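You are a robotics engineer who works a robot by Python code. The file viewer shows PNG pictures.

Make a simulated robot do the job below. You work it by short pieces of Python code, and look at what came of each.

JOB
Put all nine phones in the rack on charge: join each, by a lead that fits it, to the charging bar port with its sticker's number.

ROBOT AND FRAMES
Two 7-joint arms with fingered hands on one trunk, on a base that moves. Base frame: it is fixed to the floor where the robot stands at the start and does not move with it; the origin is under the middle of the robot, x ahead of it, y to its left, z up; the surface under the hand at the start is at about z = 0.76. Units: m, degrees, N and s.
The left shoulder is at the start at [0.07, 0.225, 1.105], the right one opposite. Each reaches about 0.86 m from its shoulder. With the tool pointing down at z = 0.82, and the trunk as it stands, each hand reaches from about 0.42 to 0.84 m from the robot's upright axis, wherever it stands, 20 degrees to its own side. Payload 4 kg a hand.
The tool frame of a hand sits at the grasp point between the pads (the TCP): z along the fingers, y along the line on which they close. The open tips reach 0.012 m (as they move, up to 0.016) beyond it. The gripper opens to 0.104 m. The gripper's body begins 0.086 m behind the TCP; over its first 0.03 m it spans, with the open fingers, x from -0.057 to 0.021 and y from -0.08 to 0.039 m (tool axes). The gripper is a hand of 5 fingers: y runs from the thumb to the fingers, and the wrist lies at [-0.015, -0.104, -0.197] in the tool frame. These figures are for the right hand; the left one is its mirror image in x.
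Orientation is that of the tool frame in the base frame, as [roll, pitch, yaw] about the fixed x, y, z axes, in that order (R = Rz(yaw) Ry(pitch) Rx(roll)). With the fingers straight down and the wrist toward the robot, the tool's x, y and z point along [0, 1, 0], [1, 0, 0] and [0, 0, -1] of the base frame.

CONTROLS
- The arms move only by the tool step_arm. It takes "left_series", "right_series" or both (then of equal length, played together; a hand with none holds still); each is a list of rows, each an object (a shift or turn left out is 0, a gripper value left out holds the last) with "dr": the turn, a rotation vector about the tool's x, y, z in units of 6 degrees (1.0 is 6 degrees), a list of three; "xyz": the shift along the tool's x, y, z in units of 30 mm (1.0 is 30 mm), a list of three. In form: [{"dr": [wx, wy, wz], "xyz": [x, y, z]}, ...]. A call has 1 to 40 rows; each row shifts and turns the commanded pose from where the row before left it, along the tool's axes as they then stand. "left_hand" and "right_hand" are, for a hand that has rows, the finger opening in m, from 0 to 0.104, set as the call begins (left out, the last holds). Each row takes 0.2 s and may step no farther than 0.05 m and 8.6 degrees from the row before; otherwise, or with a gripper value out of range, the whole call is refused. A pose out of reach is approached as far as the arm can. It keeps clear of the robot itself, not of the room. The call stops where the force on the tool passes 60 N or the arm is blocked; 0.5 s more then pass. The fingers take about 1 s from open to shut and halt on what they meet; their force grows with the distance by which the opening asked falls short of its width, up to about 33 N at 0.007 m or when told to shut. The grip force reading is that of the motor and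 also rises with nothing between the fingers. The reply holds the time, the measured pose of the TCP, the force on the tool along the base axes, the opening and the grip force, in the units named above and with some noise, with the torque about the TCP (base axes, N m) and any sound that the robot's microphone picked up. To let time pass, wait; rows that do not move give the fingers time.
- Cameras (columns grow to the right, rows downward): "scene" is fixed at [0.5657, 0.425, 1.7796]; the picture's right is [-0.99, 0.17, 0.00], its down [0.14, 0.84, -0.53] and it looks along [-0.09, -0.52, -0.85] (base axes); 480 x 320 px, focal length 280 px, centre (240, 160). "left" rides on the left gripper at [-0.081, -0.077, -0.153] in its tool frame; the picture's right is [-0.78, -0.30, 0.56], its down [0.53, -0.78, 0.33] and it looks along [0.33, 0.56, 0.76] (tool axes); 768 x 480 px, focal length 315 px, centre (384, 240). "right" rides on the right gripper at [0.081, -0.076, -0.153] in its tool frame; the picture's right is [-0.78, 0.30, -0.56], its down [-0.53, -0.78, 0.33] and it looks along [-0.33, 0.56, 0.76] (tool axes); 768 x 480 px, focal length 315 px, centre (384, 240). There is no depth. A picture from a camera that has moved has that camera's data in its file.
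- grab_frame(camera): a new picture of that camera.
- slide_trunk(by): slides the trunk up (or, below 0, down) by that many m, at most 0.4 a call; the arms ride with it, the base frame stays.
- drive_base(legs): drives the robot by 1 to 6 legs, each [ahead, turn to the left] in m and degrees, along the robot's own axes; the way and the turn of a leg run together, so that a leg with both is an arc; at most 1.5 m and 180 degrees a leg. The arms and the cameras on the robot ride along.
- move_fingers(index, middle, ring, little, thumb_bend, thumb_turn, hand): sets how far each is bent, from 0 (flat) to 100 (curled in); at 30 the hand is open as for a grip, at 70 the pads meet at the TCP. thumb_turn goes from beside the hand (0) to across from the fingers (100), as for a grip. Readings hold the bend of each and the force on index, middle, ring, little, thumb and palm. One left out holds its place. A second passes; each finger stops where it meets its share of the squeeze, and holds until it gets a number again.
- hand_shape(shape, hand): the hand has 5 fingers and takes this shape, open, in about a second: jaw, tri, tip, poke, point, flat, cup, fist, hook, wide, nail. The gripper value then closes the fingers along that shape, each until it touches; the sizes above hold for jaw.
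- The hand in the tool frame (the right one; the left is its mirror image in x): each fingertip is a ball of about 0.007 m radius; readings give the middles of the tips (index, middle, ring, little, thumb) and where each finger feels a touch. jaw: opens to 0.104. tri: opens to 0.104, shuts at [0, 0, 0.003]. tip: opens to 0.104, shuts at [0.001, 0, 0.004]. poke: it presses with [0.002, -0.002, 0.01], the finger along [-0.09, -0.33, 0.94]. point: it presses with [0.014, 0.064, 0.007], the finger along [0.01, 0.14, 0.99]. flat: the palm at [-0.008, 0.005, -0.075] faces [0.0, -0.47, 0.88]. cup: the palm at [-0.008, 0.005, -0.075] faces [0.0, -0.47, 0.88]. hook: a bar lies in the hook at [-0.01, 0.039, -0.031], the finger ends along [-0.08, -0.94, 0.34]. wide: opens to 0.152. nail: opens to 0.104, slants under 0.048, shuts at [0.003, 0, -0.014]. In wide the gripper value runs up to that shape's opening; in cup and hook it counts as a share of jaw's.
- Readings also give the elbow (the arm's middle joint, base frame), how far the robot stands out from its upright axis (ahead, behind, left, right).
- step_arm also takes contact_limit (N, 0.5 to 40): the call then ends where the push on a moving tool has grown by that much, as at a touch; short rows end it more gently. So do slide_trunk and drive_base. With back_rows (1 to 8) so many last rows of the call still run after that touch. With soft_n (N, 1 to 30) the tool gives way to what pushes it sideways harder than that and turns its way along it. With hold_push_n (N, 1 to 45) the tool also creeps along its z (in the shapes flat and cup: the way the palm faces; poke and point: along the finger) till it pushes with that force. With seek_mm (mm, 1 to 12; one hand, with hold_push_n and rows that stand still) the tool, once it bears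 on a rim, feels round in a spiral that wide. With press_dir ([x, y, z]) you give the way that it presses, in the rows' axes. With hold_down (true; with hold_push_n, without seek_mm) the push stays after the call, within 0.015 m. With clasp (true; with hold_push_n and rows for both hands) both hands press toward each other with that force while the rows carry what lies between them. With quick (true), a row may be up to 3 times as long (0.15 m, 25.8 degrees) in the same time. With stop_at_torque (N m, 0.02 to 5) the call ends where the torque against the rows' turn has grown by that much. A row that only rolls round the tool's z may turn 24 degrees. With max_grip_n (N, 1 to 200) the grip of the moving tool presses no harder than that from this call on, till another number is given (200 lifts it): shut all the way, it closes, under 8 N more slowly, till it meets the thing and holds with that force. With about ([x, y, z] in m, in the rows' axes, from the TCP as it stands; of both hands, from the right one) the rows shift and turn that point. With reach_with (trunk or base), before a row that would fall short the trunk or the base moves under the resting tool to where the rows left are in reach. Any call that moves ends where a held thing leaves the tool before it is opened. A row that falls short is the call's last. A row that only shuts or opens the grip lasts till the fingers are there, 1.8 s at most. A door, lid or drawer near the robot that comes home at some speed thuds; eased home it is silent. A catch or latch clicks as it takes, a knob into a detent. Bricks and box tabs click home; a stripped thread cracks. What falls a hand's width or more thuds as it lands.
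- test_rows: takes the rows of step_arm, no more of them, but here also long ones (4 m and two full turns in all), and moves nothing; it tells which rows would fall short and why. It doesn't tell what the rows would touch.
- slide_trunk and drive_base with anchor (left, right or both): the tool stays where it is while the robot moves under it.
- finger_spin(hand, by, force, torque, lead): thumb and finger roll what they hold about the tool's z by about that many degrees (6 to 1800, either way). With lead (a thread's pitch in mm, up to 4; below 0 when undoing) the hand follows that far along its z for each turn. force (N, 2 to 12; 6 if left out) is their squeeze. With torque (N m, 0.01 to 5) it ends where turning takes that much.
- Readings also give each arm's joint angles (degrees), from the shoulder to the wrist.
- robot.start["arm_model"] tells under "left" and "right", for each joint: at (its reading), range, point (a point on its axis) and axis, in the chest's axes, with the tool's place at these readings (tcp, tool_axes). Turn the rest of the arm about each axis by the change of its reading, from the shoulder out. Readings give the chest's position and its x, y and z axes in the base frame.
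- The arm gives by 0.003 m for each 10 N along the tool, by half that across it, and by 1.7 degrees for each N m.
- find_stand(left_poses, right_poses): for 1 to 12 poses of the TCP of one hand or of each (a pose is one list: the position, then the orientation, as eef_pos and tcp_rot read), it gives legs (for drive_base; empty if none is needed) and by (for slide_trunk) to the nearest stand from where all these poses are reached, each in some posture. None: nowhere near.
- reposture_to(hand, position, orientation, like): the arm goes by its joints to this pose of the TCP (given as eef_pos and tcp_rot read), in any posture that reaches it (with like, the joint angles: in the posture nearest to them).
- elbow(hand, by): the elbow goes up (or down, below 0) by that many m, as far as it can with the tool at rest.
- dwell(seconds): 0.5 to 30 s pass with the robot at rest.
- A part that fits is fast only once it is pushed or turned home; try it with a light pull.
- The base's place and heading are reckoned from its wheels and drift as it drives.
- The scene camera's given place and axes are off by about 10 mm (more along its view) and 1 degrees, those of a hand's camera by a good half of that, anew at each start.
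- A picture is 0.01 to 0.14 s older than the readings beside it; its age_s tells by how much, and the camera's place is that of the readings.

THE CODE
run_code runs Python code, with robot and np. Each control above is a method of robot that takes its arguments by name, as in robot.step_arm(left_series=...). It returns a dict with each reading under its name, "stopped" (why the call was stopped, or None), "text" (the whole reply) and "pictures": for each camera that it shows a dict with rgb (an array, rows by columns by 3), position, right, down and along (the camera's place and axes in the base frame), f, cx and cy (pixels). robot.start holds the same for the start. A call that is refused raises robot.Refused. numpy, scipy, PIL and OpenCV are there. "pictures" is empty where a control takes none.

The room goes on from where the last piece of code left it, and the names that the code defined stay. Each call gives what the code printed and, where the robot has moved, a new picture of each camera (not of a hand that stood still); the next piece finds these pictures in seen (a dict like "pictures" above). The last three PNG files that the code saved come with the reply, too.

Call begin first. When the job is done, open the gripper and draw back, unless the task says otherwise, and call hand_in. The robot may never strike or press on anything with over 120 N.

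Request:
begin()

```text
The code runs in /workdir/runs/start0.
time_s: 0.0
left_eef_pos: [0.5101, 0.1194, 1.0873]
left_tcp_rot: [179.9, -0.1, 90.0]
left_ft_force: [-1.0, -1.1, -0.1]
left_moment: [0.0, -0.01, 0.03]
left_finger_gap: 0.1037
left_grip_force: 0.1
left_shape: jaw
left_bend: [30.0, 30.0, 30.0, 30.0, 30.0, 97.0]
left_finger forces: [0.0, 0.0, 0.1, 0.1, 0.0, 0.0]
left_fingertips: [[-0.0061, 0.0583, 0.0027], [0.0102, 0.0592, 0.0044], [0.0274, 0.0606, -0.0002], [0.0423, 0.0569, -0.0193], [0.0001, -0.059, 0.002]]
left_joint angles: [86.2, 30.5, -50.1, 112.0, 61.2, -115.2, 62.6]
left_elbow: [0.3634, 0.3792, 1.0973]
right_eef_pos: [0.4341, -0.3226, 1.0902]
right_tcp_rot: [-179.9, 0.0, 90.0]
right_ft_force: [0.5, -0.3, -0.7]
right_moment: [-0.01, -0.01, -0.01]
right_finger_gap: 0.1035
right_grip_force: 0.0
right_shape: jaw
right_bend: [30.0, 30.0, 30.0, 30.0, 30.0, 97.0]
right_finger forces: [0.0, 0.1, 0.1, 0.0, 0.0, 0.1]
right_fingertips: [[0.0073, 0.058, 0.0025], [-0.011, 0.0592, 0.0043], [-0.0278, 0.059, 0.0002], [-0.0425, 0.0567, -0.0192], [0.0, -0.0582, 0.0017]]
right_joint angles: [6.2, 119.3, 15.8, 124.1, 102.2, -61.6, 43.0]
right_elbow: [0.0686, -0.5095, 1.2737]
trunk travel left (down, up): [-0.6, 0.34]
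robot x, y, heading: [-0.0, 0.001, -0.0]
stands out: [0.586, 0.27, 0.456, 0.591]
chest position: [-0.0004, -0.0007, 1.1048]
chest axes: [[1.0, 0.0, -0.0002], [0.0, 1.0, 0.0001], [0.0002, -0.0001, 1.0]]
at 0 s; pictures: scene, right, left
```

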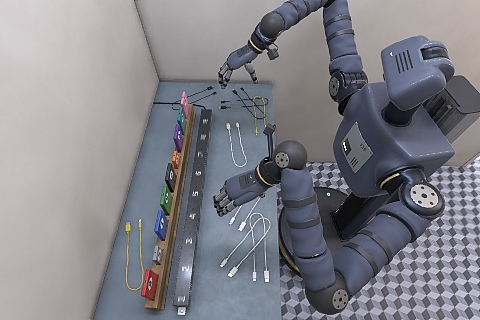

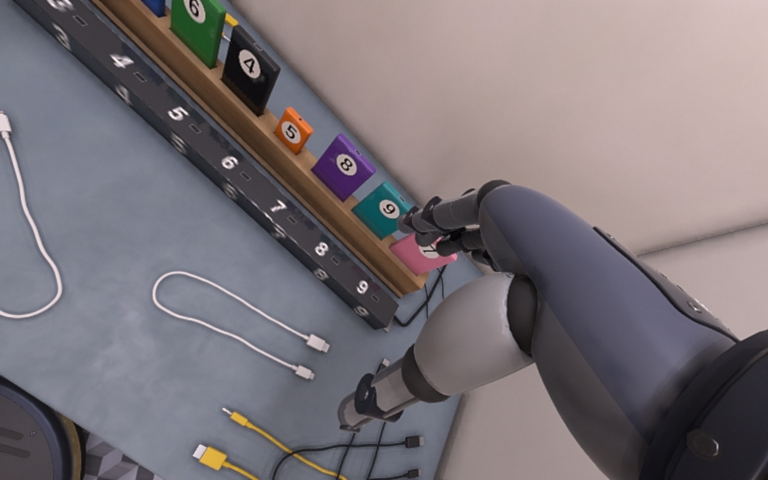

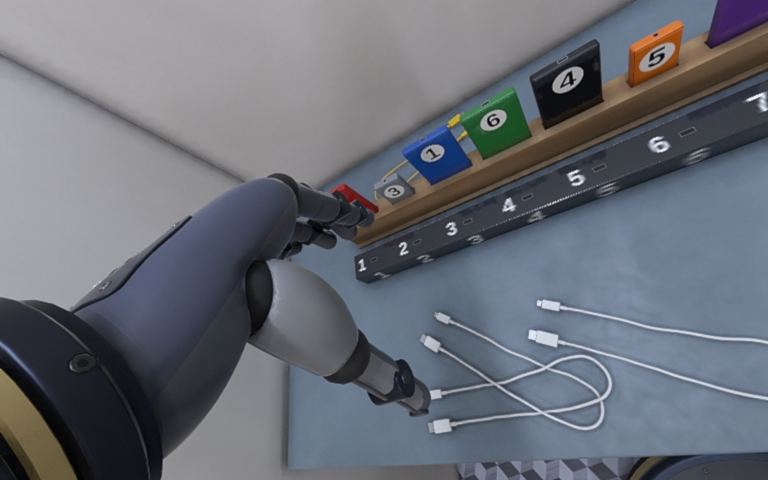

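```python
import json, time
from PIL import Image
print(robot.start.keys())
print(robot.start['arm_model'])
for k,p in robot.start['pictures'].items():
    print(k,{a:b for a,b in p.items() if a!='rgb'})
p=robot.start['pictures']['scene']
Image.fromarray(p['rgb'][60:320,80:320]).resize((960,1040),Image.LANCZOS).save('s.png')
```

```text
dict_keys(['stopped', 'text', 'time_s', 'left_eef_pos', 'left_tcp_rot', 'left_ft_force', 'left_moment', 'left_finger_gap', 'left_grip_force', 'left_shape', 'left_bend', 'left_finger forces', 'left_fingertips', 'left_joint angles', 'left_elbow', 'right_eef_pos', 'right_tcp_rot', 'right_ft_force', 'right_moment', 'right_finger_gap', 'right_grip_force', 'right_shape', 'right_bend', 'right_finger forces', 'right_fingertips', 'right_joint angles', 'right_elbow', 'trunk travel left (down, up)', 'robot x, y, heading', 'stands out', 'chest position', 'chest axes', 'pictures', 'arm_model'])
{'left': {'at': [86.23, 30.46, -50.14, 111.98, 61.24, -115.17, 62.56], 'range': [[-66.0, 170.0], [-23.0, 147.0], [-147.0, 147.0], [2.0, 144.0], [-164.0, 164.0], [-115.0, 115.0], [-172.0, 172.0]], 'point': [[0.0698, 0.1551, 0.0001], [0.0698, 0.2251, 0.0001], [0.155, 0.2753, -0.0055], [0.3623, 0.3791, -0.0063], [0.3891, 0.3039, 0.0558], [0.4053, 0.1346, 0.1803], [0.4384, 0.1346, 0.1364]], 'axis': [[0.0, -1.0, 0.0001], [0.0657, 0.0001, 0.9978], [-0.8601, -0.5069, 0.0566], [0.2738, -0.5526, -0.7872], [-0.0771, 0.8032, -0.5906], [-0.7087, -0.4608, -0.5342], [-0.6019, 0.0, 0.7985]], 'slides': [False, False, False, False, False, False, False], 'tcp': [0.5098, 0.1196, -0.0169], 'tool_axes': [[-0.0001, 1.0, 0.0], [1.0, 0.0001, 0.0002], [0.0002, 0.0, -1.0]]}, 'right': {'at': [6.16, 119.35, 15.83, 124.12, 102.22, -61.62, 42.97], 'range': [[-66.0, 170.0], [-23.0, 147.0],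 [-147.0, 147.0], [2.0, 144.0], [-164.0, 164.0], [-115.0, 115.0], [-172.0, 172.0]], 'point': [[0.0698, -0.1549, 0.0001], [0.0698, -0.2249, 0.0001], [0.0646, -0.3112, 0.0483], [0.0711, -0.5099, 0.1677], [0.16, -0.4633, 0.1804], [0.3287, -0.3369, 0.182], [0.3618, -0.3369, 0.1381]], 'axis': [[0.0, -1.0, 0.0001], [-0.9942, 0.0, -0.1074], [-0.0526, -0.8716, 0.4873], [-0.3613, 0.4716, 0.8044], [0.8002, 0.5996, 0.0079], [0.5443, -0.7317, 0.4103], [0.602, 0.0, -0.7985]], 'slides': [False, False, False, False, False, False, False], 'tcp': [0.4332, -0.3219, -0.0152], 'tool_axes': [[0.0, 1.0, -0.0001], [1.0, 0.0, 0.0002], [0.0002, -0.0001, -1.0]]}}
scene {'position': array([0.5657, 0.425 , 1.7796]), 'right': array([-0.9857,  0.1683,  0.    ]), 'down': array([ 0.1429,  0.837 , -0.5282]), 'along': array([-0.0889, -0.5207, -0.8491]), 'f': 280.1, 'cx': 240.0, 'cy': 160.0, 'age_s': 0.134}
right {'position': array([ 0.3572, -0.2422,  1.2419]), 'right': array([ 0.2954, -0.7766,  0.5565]), 'down': array([-0.7778, -0.5338, -0.332 ]), 'along': array([ 0.5549, -0.3346, -0.7616]), 'f': 314.6, 'cx': 384.0, 'cy': 240.0, 'age_s': 0.143}
left {'position': array([0.4345, 0.0386, 1.2396]), 'right': array([-0.2968, -0.7758, -0.5569]), 'down': array([-0.7766,  0.5354, -0.3319]), 'along': array([ 0.5556,  0.334 , -0.7614]), 'f': 314.6, 'cx': 384.0, 'cy': 240.0, 'age_s': 0.108}
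at 0 s; pictures: s.png
```

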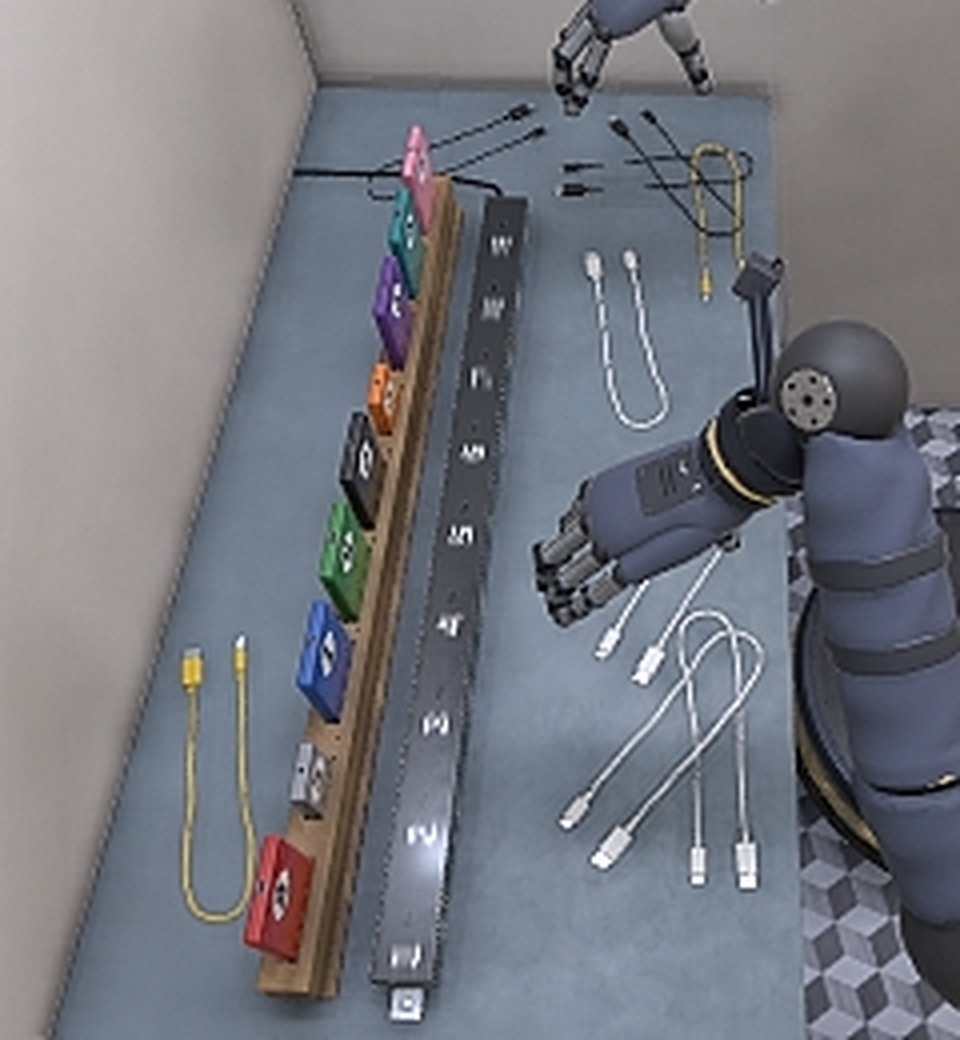

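```python
lib = r'''
import numpy as np, cv2, time, pickle, os
from PIL import Image, ImageDraw
from scipy.spatial.transform import Rotation as Rot
np.set_printoptions(precision=4, suppress=True, linewidth=160)
def Rm(rpy): return Rot.from_euler('xyz', rpy, degrees=True).as_matrix()
def rpy(R): return Rot.from_matrix(R).as_euler('xyz', degrees=True)
def Rax(ax,deg):
    ax=np.array(ax,float); return Rot.from_rotvec(ax/np.linalg.norm(ax)*np.radians(deg)).as_matrix()
def Rz(d): return Rax([0,0,1],d)
def Rx(d): return Rax([1,0,0],d)
def Ry(d): return Rax([0,1,0],d)
RD=np.array([[0,1,0],[1,0,0],[0,0,-1.]])
def unit(v):
    v=np.array(v,float); return v/np.linalg.norm(v)
def ray(p,u,v):
    d=np.array(p['along'])+np.array(p['right'])*(u-p['cx'])/p['f']+np.array(p['down'])*(v-p['cy'])/p['f']
    return np.array(p['position']),d/np.linalg.norm(d)
def onz(p,u,v,z):
    o,d=ray(p,u,v); return o+d*(z-o[2])/d[2]
def proj(p,X):
    X=np.array(X,float)-np.array(p['position'])
    z=X@np.array(p['along'])
    return np.stack([p['cx']+p['f']*(X@np.array(p['right']))/z, p['cy']+p['f']*(X@np.array(p['down']))/z],-1)
def tri(obs):
    A=np.zeros((3,3));b=np.zeros(3)
    for p,u,v in obs:
        o,d=ray(p,u,v); M=np.eye(3)-np.outer(d,d); A+=M;b+=M@o
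    X=np.linalg.solve(A,b)
    return X,[np.round(proj(p,X)-[u,v],1).tolist() for p,u,v in obs]
def crop(p,u0,v0,u1,v1,s=4,name='c.png',grid=True,marks=None,gamma=1.0):
    rgb=p['rgb'] if isinstance(p,dict) else p
    u0,v0,u1,v1=[int(round(a)) for a in (u0,v0,u1,v1)]
    im=Image.fromarray(rgb).crop((u0,v0,u1,v1))
    im=im.resize(((u1-u0)*s,(v1-v0)*s),Image.BICUBIC)
    if gamma!=1.0:
        im=Image.fromarray((255*(np.array(im)/255.)**gamma).astype(np.uint8))
    d=ImageDraw.Draw(im)
    if grid:
        st=10 if s>=6 else (20 if s>=3 else 50)
        for u in range((u0//st+1)*st,u1,st):
            x=(u-u0+0.5)*s; d.line([(x,0),(x,8)],fill=(255,255,0)); d.text((x+2,8),str(u),fill=(255,255,0))
        for v in range((v0//st+1)*st,v1,st):
            y=(v-v0+0.5)*s; d.line([(0,y),(8,y)],fill=(255,255,0)); d.text((10,y-5),str(v),fill=(255,255,0))
    if marks is not None:
        for m in marks:
            x=(m[0]-u0+0.5)*s;y=(m[1]-v0+0.5)*s
            d.line([(x-4,y),(x+4,y)],fill=(255,0,0));d.line([(x,y-4),(x,y+4)],fill=(255,0,0))
    if name: im.save(name)
    return im
'''
open('lib0.py','w').write(lib); exec(lib)
P0=robot.start['pictures']
crop(P0['left'],320,0,768,280,3,'a.png')
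crop(P0['left'],400,280,768,460,3,'b.png')
crop(P0['right'],140,240,480,480,3,'c.png')
for u,v in [(362,265),(404,248),(452,229),(509,205),(576,178),(657,144)]:
    print(onz(P0['left'],u,v,0.79))
print(onz(P0['left'],440,427,0.76),onz(P0['left'],545,339,0.76),onz(P0['left'],290,468,0.76))
s=P0['scene']
for u,v in [(160,82),(272,84),(281,319),(92,319),(128,227),(140,223),(181,310)]:
    print(onz(s,u,v,0.76))
```

```text
[0.7435 0.2973 0.79  ]
[0.7232 0.2052 0.79  ]
[0.7025 0.1149 0.79  ]
[0.6836 0.0225 0.79  ]
[ 0.6635 -0.0677  0.79  ]
[ 0.6449 -0.159   0.79  ]
[0.4532 0.2717 0.76  ] [0.5009 0.0825 0.76  ] [0.4813 0.5861 0.76  ]
[ 0.7877 -0.7396  0.76  ]
[ 0.2186 -0.6275  0.76  ]
[0.4308 0.4064 0.76  ]
[1.021  0.3056 0.76  ]
[0.9205 0.0197 0.76  ]
[0.8766 0.0115 0.76  ]
[0.7416 0.3278 0.76  ]
at 0 s; pictures: a.png, b.png, c.png
```

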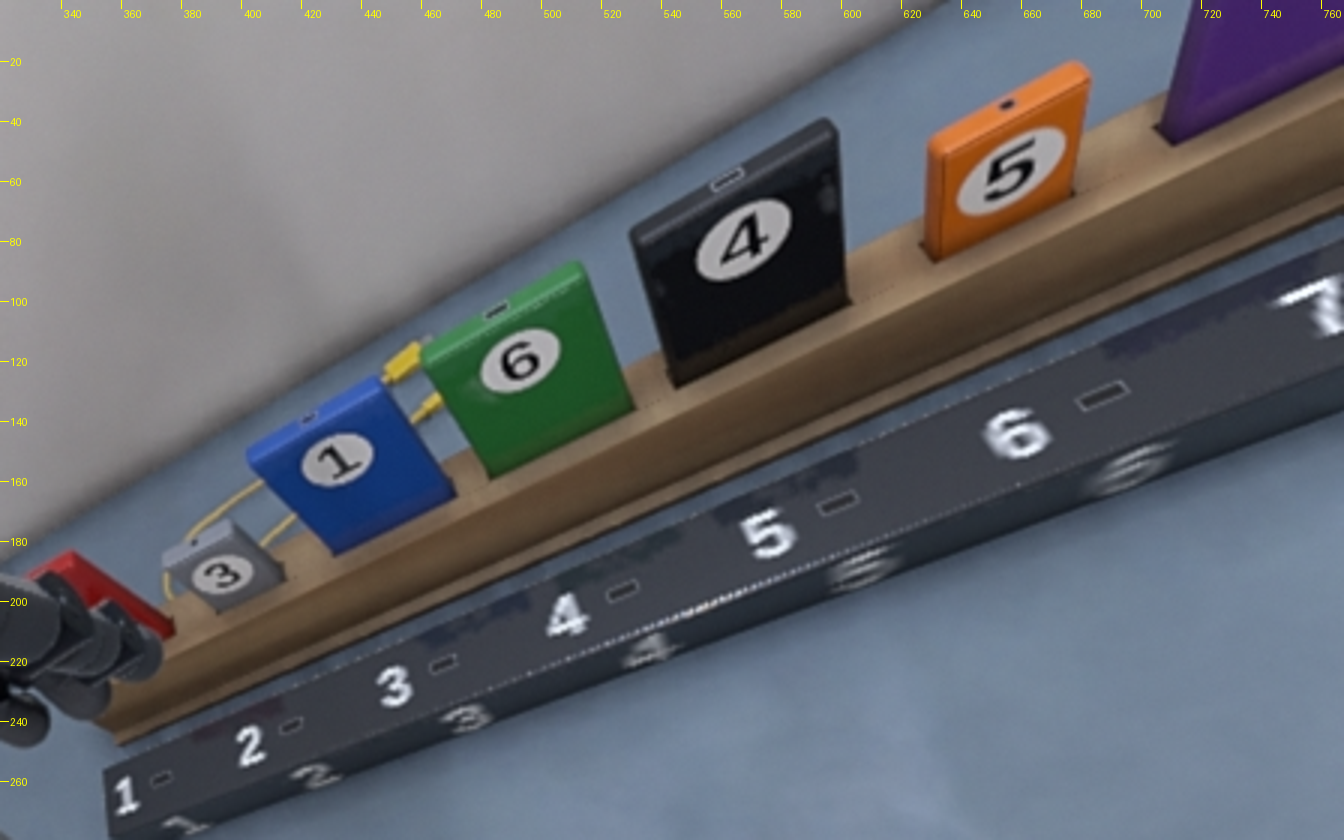

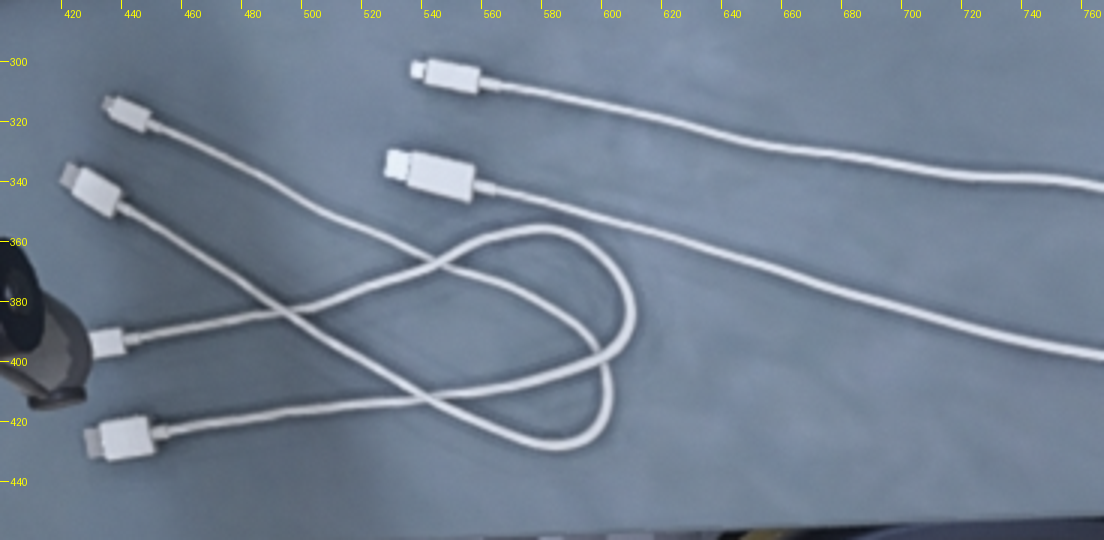

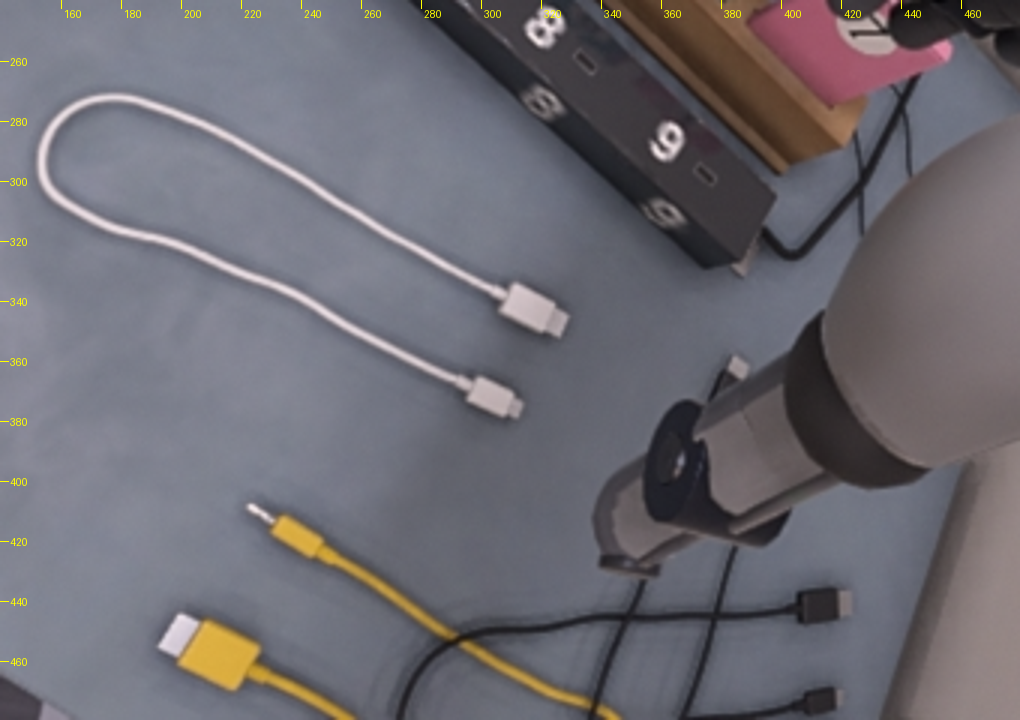

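```python
lib = r'''
AM=robot.start['arm_model']
S={}
def upd(r):
    for k,v in r.items():
        if k not in('pictures','text','arm_model'): S[k]=v
    return r
def pose(h,r=None):
    r=r or S
    return np.array(r[h+'_eef_pos'],float),Rm(r[h+'_tcp_rot'])
def chest(r=None):
    r=r or S
    return np.array(r['chest position'],float),np.array(r['chest axes'],float).T
def rod(a,t):
    K=np.array([[0,-a[2],a[1]],[a[2],0,-a[0]],[-a[1],a[0],0]])
    return np.eye(3)+np.sin(t)*K+(1-np.cos(t))*K@K
_AM={h:dict(at=np.array(AM[h]['at']),pt=np.array(AM[h]['point']),ax=np.array([unit(a) for a in AM[h]['axis']]),tcp=np.array(AM[h]['tcp']),R=np.array(AM[h]['tool_axes']).T,rng=np.array(AM[h]['range'])) for h in('left','right')}
def fk(h,q,ch=None,full=False):
    m=_AM[h]; c,C=ch if ch is not None else chest()
    R=C.copy();t=c.copy();pts=[];axs=[]
    for i in range(7):
        pts.append(R@m['pt'][i]+t);axs.append(R@m['ax'][i])
        Ri=rod(m['ax'][i],np.radians(q[i]-m['at'][i]))
        t=t+R@(m['pt'][i]-Ri@m['pt'][i]);R=R@Ri
    p=R@m['tcp']+t;Rt=R@m['R']
    if full: return p,Rt,np.array(pts),np.array(axs)
    return p,Rt
def ik(h,p,R,q0,ch=None,it=80,mar=3):
    q=np.array(q0,float);lo=_AM[h]['rng'][:,0]+mar;hi=_AM[h]['rng'][:,1]-mar
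    q=np.clip(q,lo,hi)
    for k in range(it):
        pp,RR,pts,axs=fk(h,q,ch,True)
        e=np.r_[p-pp,0.2*Rot.from_matrix(R@RR.T).as_rotvec()]
        if np.linalg.norm(e)<2e-4: return q,True
        J=np.vstack([np.cross(axs,pp-pts).T,0.2*axs.T])
        for _ in range(3):
            dq=np.degrees(J.T@np.linalg.solve(J@J.T+1e-4*np.eye(6),e))
            blk=((q<=lo+1e-6)&(dq<0))|((q>=hi-1e-6)&(dq>0))
            if not blk.any(): break
            J[:,blk]=0
        m=np.abs(dq).max()
        if m>20: dq*=20/m
        q=np.clip(q+dq,lo,hi)
    return q,False
def margin(h,q):
    r=_AM[h]['rng']; return np.minimum(q-r[:,0],r[:,1]-q)
def iks(h,p,R,ch=None,n=30,seed=0):
    rs=np.random.RandomState(seed);r=_AM[h]['rng'];out=[]
    for i in range(n):
        q,ok=ik(h,p,R,rs.uniform(r[:,0],r[:,1])*0.8+0.1*(r[:,0]+r[:,1]),ch,it=50)
        if ok: out.append(q)
    out.sort(key=lambda q:-margin(h,q).min())
    return out
PICS=[]
def snap(cam):
    r=upd(robot.grab_frame(camera=cam)); p=dict(r['pictures'][cam]); p['cam']=cam
    if cam!='scene':
        p['tp'],p['tR']=pose(cam,r); p['q']=np.array(r[cam+'_joint angles'])
    p['S']=dict(S); p['id']=len(PICS); PICS.append(p); return p
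'''
open('lib1.py','w').write(lib); exec(lib)
upd(robot.start)
L=[]
for i in range(8):
    r=robot.grab_frame(camera='right'); upd(r)
    p=r['pictures']['right']; tp,tR=pose('right')
    print(r['time_s'],tp,r['right_tcp_rot'],r['right_joint angles'],fk('right',r['right_joint angles'])[0],tR.T@(p['position']-tp),tR.T@p['along'],r['chest position'])
print(r['text'])
s=P0['scene']
for u,v in [(310,163),(440,163),(475,163)]:
    print(onz(s,u,v,0.0))
```

```text
Traceback (most recent call last):
  File "code3", line 68, in <module>
    print(r['time_s'],tp,r['right_tcp_rot'],r['right_joint angles'],fk('right',r['right_joint angles'])[0],tR.T@(p['position']-tp),tR.T@p['along'],r['chest position'])
          ~^^^^^^^^^^
KeyError: 'time_s'
at 0 s; pictures: none, as the robot has not moved
```

```python
print(r.keys(), r['text'])
for i in range(8):
    r=upd(robot.dwell(seconds=0.5))
    p=robot.grab_frame(camera='right')['pictures']['right']; tp,tR=pose('right')
    print(r['time_s'],tp,r['right_tcp_rot'],r['right_joint angles'],fk('right',r['right_joint angles'])[0],p['position'],p['along'],r['chest position'])
print(r['text'])
s=P0['scene']
for u,v in [(310,163),(440,163),(475,163)]:
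    print(onz(s,u,v,0.0))
```

```text
dict_keys(['stopped', 'text', 'taken', 'pictures']) taken
0.5 [ 0.4341 -0.3226  1.0902] [-179.9, 0.0, 90.0] [6.2, 119.3, 15.8, 124.1, 102.2, -61.6, 43.0] [ 0.433  -0.3227  1.0897] [ 0.3572 -0.2422  1.2419] [ 0.5549 -0.3346 -0.7616] [-0.0004, -0.0007, 1.1048]
1.0 [ 0.4341 -0.3226  1.0902] [-179.9, 0.0, 90.0] [6.2, 119.3, 15.8, 124.1, 102.2, -61.6, 43.0] [ 0.433  -0.3227  1.0897] [ 0.3572 -0.2422  1.2419] [ 0.5549 -0.3346 -0.7616] [-0.0004, -0.0007, 1.1048]
1.5 [ 0.4341 -0.3226  1.0902] [-179.9, 0.0, 90.0] [6.2, 119.3, 15.8, 124.1, 102.2, -61.6, 43.0] [ 0.433  -0.3227  1.0897] [ 0.3572 -0.2422  1.2419] [ 0.5549 -0.3346 -0.7616] [-0.0004, -0.0007, 1.1048]
2.0 [ 0.4341 -0.3226  1.0902] [-179.9, 0.0, 90.0] [6.2, 119.3, 15.8, 124.1, 102.2, -61.6, 43.0] [ 0.433  -0.3227  1.0897] [ 0.3572 -0.2422  1.2419] [ 0.5549 -0.3346 -0.7616] [-0.0004, -0.0007, 1.1048]
2.5 [ 0.4341 -0.3226  1.0902] [-179.9, 0.0, 90.0] [6.2, 119.3, 15.8, 124.1, 102.2, -61.6, 43.0] [ 0.4329 -0.3227  1.0897] [ 0.3572 -0.2422  1.2419] [ 0.5549 -0.3346 -0.7616] [-0.0005, -0.0007, 1.1048]
3.1 [ 0.4341 -0.3226  1.0902] [-179.9, 0.0, 90.0] [6.2, 119.3, 15.8, 124.1, 102.2, -61.6, 43.0] [ 0.4329 -0.3227  1.0897] [ 0.3572 -0.2422  1.2419] [ 0.5549 -0.3346 -0.7616] [-0.0005, -0.0007, 1.1048]
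3.6 [ 0.4341 -0.3226  1.0902] [-179.9, 0.0, 90.0] [6.2, 119.3, 15.8, 124.1, 102.2, -61.6, 43.0] [ 0.433  -0.3227  1.0897] [ 0.3572 -0.2422  1.2419] [ 0.5549 -0.3346 -0.7616] [-0.0004, -0.0007, 1.1048]
4.1 [ 0.4341 -0.3226  1.0902] [-179.9, 0.0, 90.0] [6.2, 119.3, 15.8, 124.1, 102.2, -61.6, 43.0] [ 0.4329 -0.3227  1.0897] [ 0.3572 -0.2422  1.2419] [ 0.5549 -0.3346 -0.7616] [-0.0005, -0.0007, 1.1048]
time_s: 4.1
left_eef_pos: [0.51, 0.1194, 1.0873]
left_tcp_rot: [179.9, -0.1, 90.0]
left_ft_force: [0.6, 0.4, -0.6]
left_mean force: [-0.05, 0.15, 0.02]
left_moment: [-0.03, -0.02, 0.0]
left_finger_gap: 0.1037
left_grip_force: 0.0
left_shape: jaw
left_bend: [30.0, 30.0, 30.0, 30.0, 30.0, 97.0]
left_finger forces: [0.1, 0.0, 0.1, 0.0, 0.0, 0.0]
left_fingertips: [[-0.0061, 0.0583, 0.0027], [0.0102, 0.0592, 0.0044], [0.0274, 0.0606, -0.0002], [0.0423, 0.0569, -0.0193], [0.0001, -0.059, 0.002]]
left_joint angles: [86.2, 30.5, -50.1, 112.0, 61.2, -115.2, 62.6]
left_elbow: [0.3634, 0.3792, 1.0973]
right_eef_pos: [0.4341, -0.3226, 1.0902]
right_tcp_rot: [-179.9, 0.0, 90.0]
right_ft_force: [-0.5, -0.8, 0.5]
right_mean force: [-0.26, -0.07, 0.02]
right_moment: [-0.01, -0.03, 0.01]
right_finger_gap: 0.1035
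right_grip_force: 0.0
right_shape: jaw
right_bend: [30.0, 30.0, 30.0, 30.0, 30.0, 97.0]
right_finger forces: [0.0, 0.0, 0.1, 0.0, 0.0, 0.0]
right_fingertips: [[0.0073, 0.058, 0.0025], [-0.011, 0.0592, 0.0043], [-0.0278, 0.059, 0.0002], [-0.0425, 0.0567, -0.0192], [0.0, -0.0582, 0.0017]]
right_joint angles: [6.2, 119.3, 15.8, 124.1, 102.2, -61.6, 43.0]
right_elbow: [0.0686, -0.5095, 1.2737]
trunk travel left (down, up): [-0.6, 0.34]
robot x, y, heading: [-0.0, 0.001, -0.0]
stands out: [0.586, 0.27, 0.456, 0.591]
chest position: [-0.0005, -0.0007, 1.1048]
chest axes: [[1.0, 0.0, -0.0001], [0.0, 1.0, 0.0001], [0.0001, -0.0001, 1.0]]
[-0.1291 -0.5529  0.    ]
[-1.0816 -0.3902 -0.    ]
[-1.338  -0.3464  0.    ]
at 4 s; pictures: scene
```

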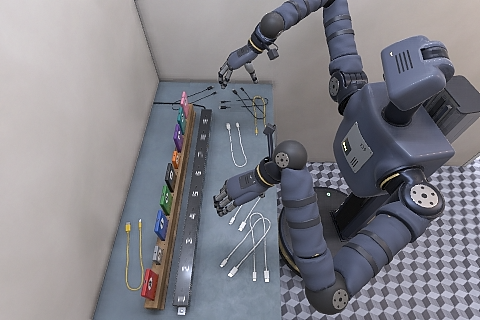

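```python
lib = r'''
TH=11.7
Nn=np.array([np.cos(np.radians(TH)),-np.sin(np.radians(TH)),0]);Aa=np.array([np.sin(np.radians(TH)),np.cos(np.radians(TH)),0]);UP=np.array([0,0,1.])
TB=np.stack([Nn,Aa,UP],1)
def W(n,a,z): return TB@np.array([n,a,z],float)
def T(p): return np.array(p,float)@TB
def mkrows(p0,R0,wps,ds=0.03,da=6.0,nmin=1):
    rows=[];pc,Rc=np.array(p0,float),R0
    for p1,R1 in wps:
        p1=np.array(p1,float)
        rv=Rot.from_matrix(Rc.T@R1).as_rotvec()
        n=int(max(nmin,np.ceil(np.linalg.norm(p1-pc)/ds),np.ceil(np.degrees(np.linalg.norm(rv))/da)))
        dp=(p1-pc)/n;dR=Rot.from_rotvec(rv/n).as_matrix()
        for i in range(n):
            rows.append({'xyz':(Rc.T@dp/0.03).tolist(),'dr':(np.degrees(rv/n)/6).tolist()})
            Rc=Rc@dR
        pc=p1
    return rows
def st(h,r=None):
    r=r or S
    p,R=pose(h,r)
    print(h,'t',r['time_s'],'T',T(p),'F',T(r.get(h+'_mean force',r[h+'_ft_force'])).round(1),'gap',r[h+'_finger_gap'],'ff',r[h+'_finger forces'],'q',r[h+'_joint angles'],'elb',T(r[h+'_elbow']).round(2),'stop',r.get('stopped'))
def extra(r):
    return '\n'.join(l for l in r['text'].split('\n') if not(l.startswith(('left_','right_','time_s','trunk travel','robot x','stands out','chest '))))
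def keep(r):
    out={}
    for cam,p in r['pictures'].items():
        p=dict(p);p['cam']=cam
        if cam!='scene': p['tp'],p['tR']=pose(cam,r); p['q']=np.array(r[cam+'_joint angles'])
        p['S']=dict(S);out[cam]=p
    return out
def call(f,**kw):
    for h in('left','right'): S.pop(h+'_mean force',None)
    r=f(**kw);upd(r);e=extra(r).strip()
    if e and (r.get('stopped') or VERB): print('  >',e)
    return r
VERB=True
def path(h,wps,ds=0.03,da=6.0,gap=None,nmin=1,still=0,**kw):
    p0,R0=pose(h);rows=mkrows(p0,R0,wps,ds,da,nmin)+[{'xyz':[0,0,0]}]*still
    while rows:
        a={h+'_series':rows[:40]};rows=rows[40:]
        if gap is not None: a[h+'_hand']=gap
        r=call(robot.step_arm,**a,**kw)
        if r['stopped']: break
    return r
def go(h,p,R=None,**kw):
    if R is None: R=pose(h)[1]
    r=path(h,[(p,R)],**kw)
    pp,RR=pose(h);e=np.linalg.norm(pp-p);ea=np.degrees(np.linalg.norm(Rot.from_matrix(RR.T@R).as_rotvec()))
    if (e>0.003 or ea>1.5) and not r['stopped']: print('  !! off',round(e,4),round(ea,1))
    return r
def test(h,wps):
    p0,R0=pose(h);rows=mkrows(p0,R0,wps,0.045,8)
    if len(rows)>40: rows=mkrows(p0,R0,wps,0.15,20)
    return robot.test_rows(**{h+'_series':rows})['text']
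def grip(h,gap,n=1,**kw):
    return call(robot.step_arm,**{h+'_series':[{'xyz':[0,0,0]}]*n,h+'_hand':gap},**kw)
def snap(cam):
    r=robot.grab_frame(camera=cam); p=dict(r['pictures'][cam]); p['cam']=cam
    if cam!='scene':
        p['tp'],p['tR']=pose(cam); p['q']=np.array(S[cam+'_joint angles'])
    p['S']=dict(S); p['id']=len(PICS); PICS.append(p); return p
'''
open('lib2.py','w').write(lib); exec(lib)
snap('left');snap('right');snap('scene')
ims=[]
for sh in ['tip','nail','tri']:
    r=call(robot.hand_shape,shape=sh,hand='left')
    for g in [0.03,0.016,0.008]:
        r=grip('left',g,3)
        print(sh,g,r['left_finger_gap'],r['left_bend'],r['left_fingertips'])
        if g==0.016:
            p=snap('left'); ims.append(crop(p,200,120,520,400,2,None))
im=Image.new('RGB',(640*3,560))
for i,a in enumerate(ims): im.paste(a,(640*i,0))
im.save('a.png')
```

```text
> left joints allow a turn about the tool's z of: [170.0, -140.0]
tip 0.03 0.029 [60.0, 93.0, 95.0, 96.0, 58.0, 100.0] [[0.0003, 0.02, 0.0036], [0.0088, -0.004, -0.0469], [0.0247, -0.0076, -0.0552], [0.0365, -0.0086, -0.0617], [0.0003, -0.0215, 0.002]]
  > left joints allow a turn about the tool's z of: [170.0, -140.0]
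tip 0.016 0.0152 [64.0, 93.0, 95.0, 96.0, 64.0, 100.0] [[0.0003, 0.014, 0.0036], [0.0087, -0.0029, -0.0468], [0.0247, -0.0076, -0.0552], [0.0365, -0.0086, -0.0617], [0.0009, -0.0148, 0.0032]]
  > left joints allow a turn about the tool's z of: [170.0, -140.0]
tip 0.008 0.01 [68.0, 93.0, 96.0, 97.0, 67.0, 100.0] [[-0.0024, 0.0105, 0.0025], [0.0092, -0.0027, -0.048], [0.0256, -0.0055, -0.056], [0.0368, -0.0082, -0.0636], [-0.0003, -0.0111, 0.0018]]
  > left joints allow a turn about the tool's z of: [170.0, -140.0]
nail 0.03 0.0296 [70.0, 93.0, 95.0, 96.0, 50.0, 100.0] [[-0.0025, 0.0214, -0.0136], [0.0089, -0.0044, -0.0469], [0.0249, -0.0073, -0.0555], [0.0359, -0.0078, -0.0625], [-0.0018, -0.0231, -0.0153]]
  > left joints allow a turn about the tool's z of: [170.0, -140.0]
nail 0.016 0.0154 [73.0, 93.0, 95.0, 96.0, 50.0, 100.0] [[-0.0024, 0.0152, -0.0143], [0.0089, -0.0044, -0.0469], [0.0249, -0.0073, -0.0555], [0.0359, -0.0078, -0.0625], [-0.0026, -0.0166, -0.0153]]
  > left joints allow a turn about the tool's z of: [170.0, -140.0]
nail 0.008 0.0079 [74.0, 93.0, 95.0, 96.0, 50.0, 100.0] [[-0.003, 0.0119, -0.0143], [0.0089, -0.0044, -0.0469], [0.0249, -0.0073, -0.0555], [0.0359, -0.0078, -0.0625], [-0.0032, -0.0121, -0.0151]]
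  > left joints allow a turn about the tool's z of: [170.0, -140.0]
tri 0.03 0.0292 [59.0, 58.0, 95.0, 96.0, 59.0, 100.0] [[-0.0082, 0.0218, 0.0045], [0.0092, 0.022, 0.0043], [0.0249, -0.0073, -0.0555], [0.0368, -0.0078, -0.0619], [0.0004, -0.022, 0.0027]]
  > left joints allow a turn about the tool's z of: [170.0, -140.0]
tri 0.016 0.0149 [64.0, 64.0, 95.0, 96.0, 65.0, 100.0] [[-0.0088, 0.0144, 0.0038], [0.0094, 0.015, 0.003], [0.0249, -0.0073, -0.0555], [0.0359, -0.0082, -0.0615], [0.0001, -0.0164, 0.0032]]
  > left joints allow a turn about the tool's z of: [170.0, -140.0]
tri 0.008 0.0082 [67.0, 67.0, 95.0, 96.0, 67.0, 100.0] [[-0.0091, 0.0109, 0.0047], [0.0093, 0.0114, 0.0043], [0.0249, -0.0073, -0.0555], [0.0366, -0.0084, -0.062], [0.0002, -0.0119, 0.0027]]
at 21 s; pictures: scene, left, a.png
```

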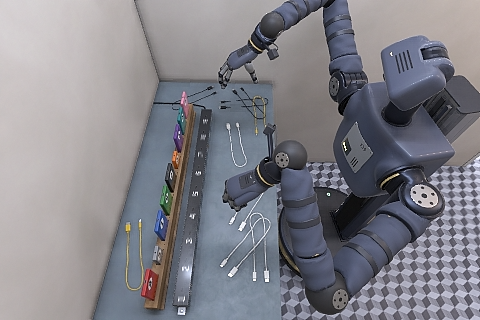

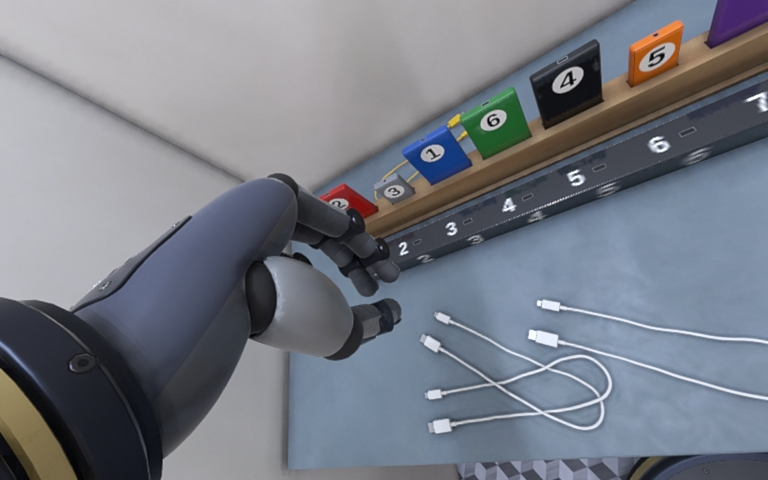

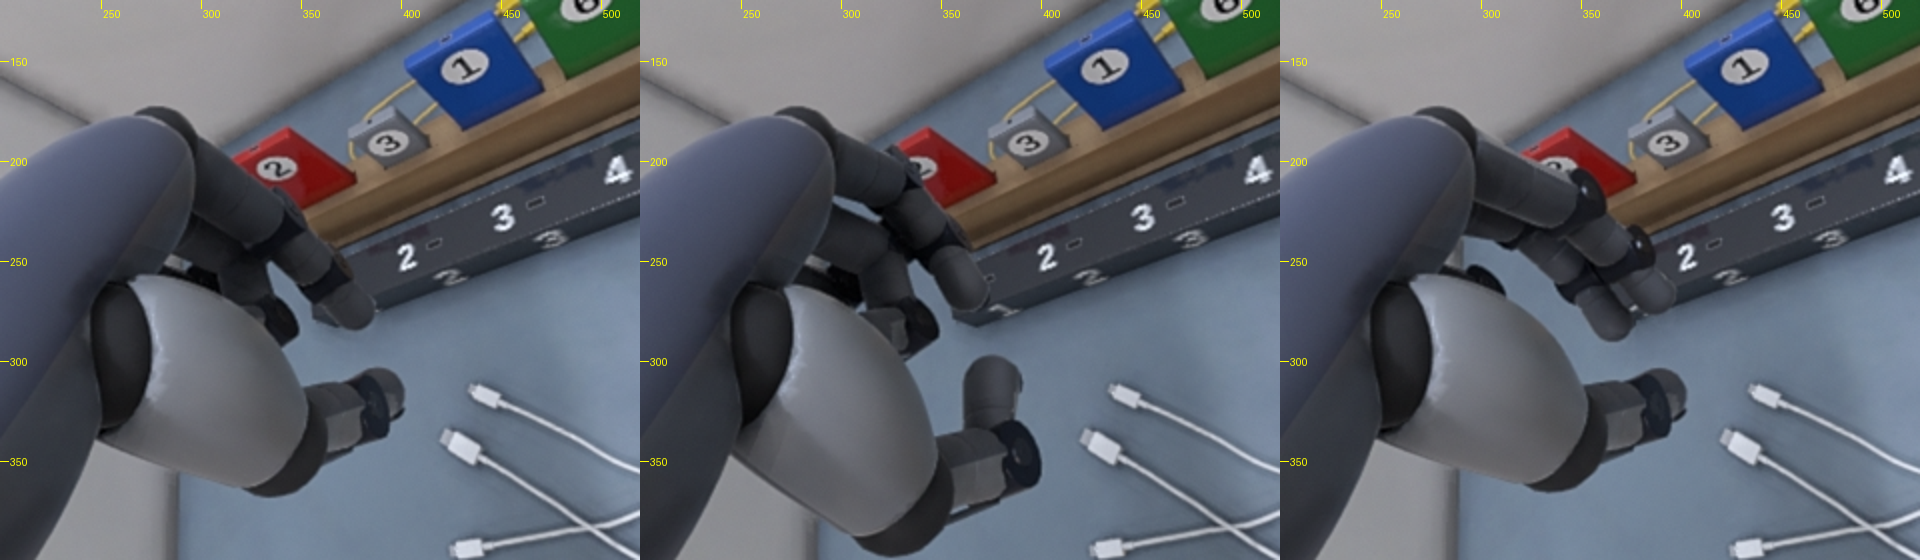

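```python
lib=r'''
CAM0={}
for h in('left','right'):
    p=P0[h];tp,tR=pose(h,robot.start)
    CAM0[h]=(tR.T@(p['position']-tp),tR.T@np.stack([p['right'],p['down'],p['along']],1))
    u,_,vt=np.linalg.svd(CAM0[h][1]);CAM0[h]=(CAM0[h][0],u@vt)
def camtool(h,cpos,along,right):
    z=unit(along);x=unit(np.array(right,float)-z*(z@right));y=np.cross(z,x)
    R=np.stack([x,y,z],1)@CAM0[h][1].T
    return np.array(cpos)-R@CAM0[h][0],R
'''
open('lib3.py','w').write(lib); exec(lib)
print(CAM0)
call(robot.hand_shape,shape='tip',hand='left'); grip('left',0.016)
for yaw in [0,-30,-60,30]:
  for tilt in [0,20]:
    along=W(np.sin(np.radians(tilt)),0,-np.cos(np.radians(tilt)))
    p,R=camtool('left',W(0.66-0.3*np.tan(np.radians(tilt)),0.25,1.16),along,Rz(yaw)@(-Aa))
    qs=iks('left',p,R,n=10)
    print(yaw,tilt,T(p),len(qs),qs[0].round() if qs else None, test('left',[(p,R)])[:200])
```

```text
{'left': (array([-0.0805, -0.0753, -0.1526]), array([[-0.7767,  0.5348,  0.3327],
       [-0.2978, -0.7772,  0.5543],
       [ 0.555 ,  0.3315,  0.7629]])), 'right': (array([ 0.0804, -0.0772, -0.1516]), array([[-0.7766, -0.5338, -0.3347],
       [ 0.2944, -0.7771,  0.5562],
       [-0.557 ,  0.3334,  0.7607]]))}
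  > left joints allow a turn about the tool's z of: [170.0, -140.0]
0 0 [0.6249 0.2503 0.975 ] 7 [ 104.   23. -107.   52.  -60.   74. -132.] every row is in reach
left fingertips at the last pose, as now bent (base frame): [[0.671, 0.117, 0.966], [0.678, 0.149, 1.011], [0.672, 0.166, 1.013], [0.669, 0.178, 1.016], [0.65, 0.115, 0.98]]
0 20 [0.5811 0.2503 0.9742] 5 [ 111.   42. -112.   90.  -78.   48. -115.] every row is in reach
left fingertips at the last pose, as now bent (base frame): [[0.631, 0.126, 0.969], [0.623, 0.16, 1.011], [0.616, 0.177, 1.01], [0.613, 0.19, 1.01], [0.607, 0.124, 0.975]]
-30 0 [0.6298 0.2678 0.975 ] 0 None left hand would fall short: row 6 (row 6: the arm is stretched; short by 0.006 m and 1.0 degrees; no clear posture reaches the last pose from here; it does with the base 0.1 m ahead and 0.0 to the lef
-30 20 [0.5852 0.267  0.9757] 3 [  78.   33.  -55.   75. -100.   85. -153.] every row is in reach
left fingertips at the last pose, as now bent (base frame): [[0.637, 0.137, 0.97], [0.642, 0.165, 1.017], [0.644, 0.183, 1.02], [0.646, 0.195, 1.022], [0.614, 0.146, 0.977]]
-60 0 [0.6427 0.2805 0.975 ] 0 None left hand would fall short: row 7, 8 (row 7: the arm is stretched; short by 0.01 m and 3.0 degrees; no clear posture reaches the last pose from here; it does with the base 0.2 m ahead and 0.0 to the l
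-60 20 [0.597  0.2801 0.98  ] 1 [ 111.   24. -117.   56.  -49.   70.  165.] every row is in reach
left fingertips at the last pose, as now bent (base frame): [[0.647, 0.145, 0.973], [0.661, 0.159, 1.025], [0.671, 0.173, 1.03], [0.679, 0.182, 1.035], [0.631, 0.162, 0.982]]
30 0 [0.6295 0.2327 0.975 ] 5 [ 119.   21. -131.   69.  -53.   56.  -94.] every row is in reach
left fingertips at the last pose, as now bent (base frame): [[0.671, 0.103, 0.966], [0.661, 0.134, 1.011], [0.648, 0.146, 1.014], [0.639, 0.155, 1.016], [0.654, 0.091, 0.98]]
30 20 [0.5849 0.2335 0.9756] 9 [ 111.   43. -111.  101.   80.  -49.  114.] every row is in reach
left fingertips at the last pose, as now bent (base frame): [[0.631, 0.112, 0.97], [0.608, 0.146, 1.006], [0.594, 0.159, 1.004], [0.586, 0.168, 1.002], [0.61, 0.102, 0.978]]
at 25 s; pictures: scene, left
```

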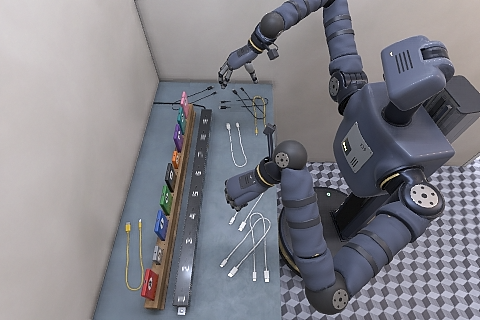

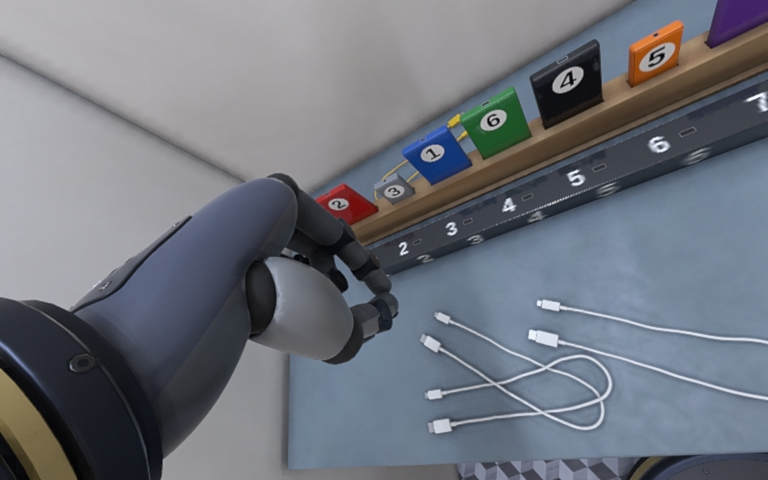

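```python
print(S['left_finger_gap'],S['left_fingertips'])
VERB=False
def view(h,n,a,z,tilt=15,yaw=0,side=0,**kw):
    along=TB@Rx(side)@np.array([np.sin(np.radians(tilt)),0,-np.cos(np.radians(tilt))])
    p,R=camtool(h,W(n,a,z),along,Rz(yaw)@(-Aa))
    r=go(h,p,R,still=2,**kw); st(h); return snap(h)
V=[]
V.append(view('left',0.55,0.25,1.17,15,0))
V.append(view('left',0.57,0.42,1.16,15,10))
Image.fromarray(V[0]['rgb']).resize((1536,960),Image.BICUBIC).save('a.png')
Image.fromarray(V[1]['rgb']).resize((1536,960),Image.BICUBIC).save('b.png')
```

```text
0.0121 [[-0.0006, 0.0118, 0.0035], [0.0094, -0.0029, -0.0477], [0.0255, -0.0066, -0.0562], [0.0363, -0.0091, -0.0626], [-0.0001, -0.0137, 0.0023]]
left t 26.5 T [0.564  0.2505 0.9836] F [0.3 0.4 0.4] gap 0.0141 ff [0.1, 0.0, 0.0, 0.0, 0.0, 0.1] q [70.9, 36.2, -48.0, 89.8, 72.1, -88.1, 63.9] elb [0.25 0.47 1.03] stop None
left t 28.4 T [0.5837 0.4142 0.9713] F [ 0.1  0.7 -0.3] gap 0.0141 ff [0.1, 0.0, 0.0, 0.0, 0.0, 0.0] q [70.2, 44.5, -43.5, 71.4, 75.6, -84.7, 48.3] elb [0.21 0.5  1.03] stop None
at 28 s; pictures: scene, left, a.png, b.png
```

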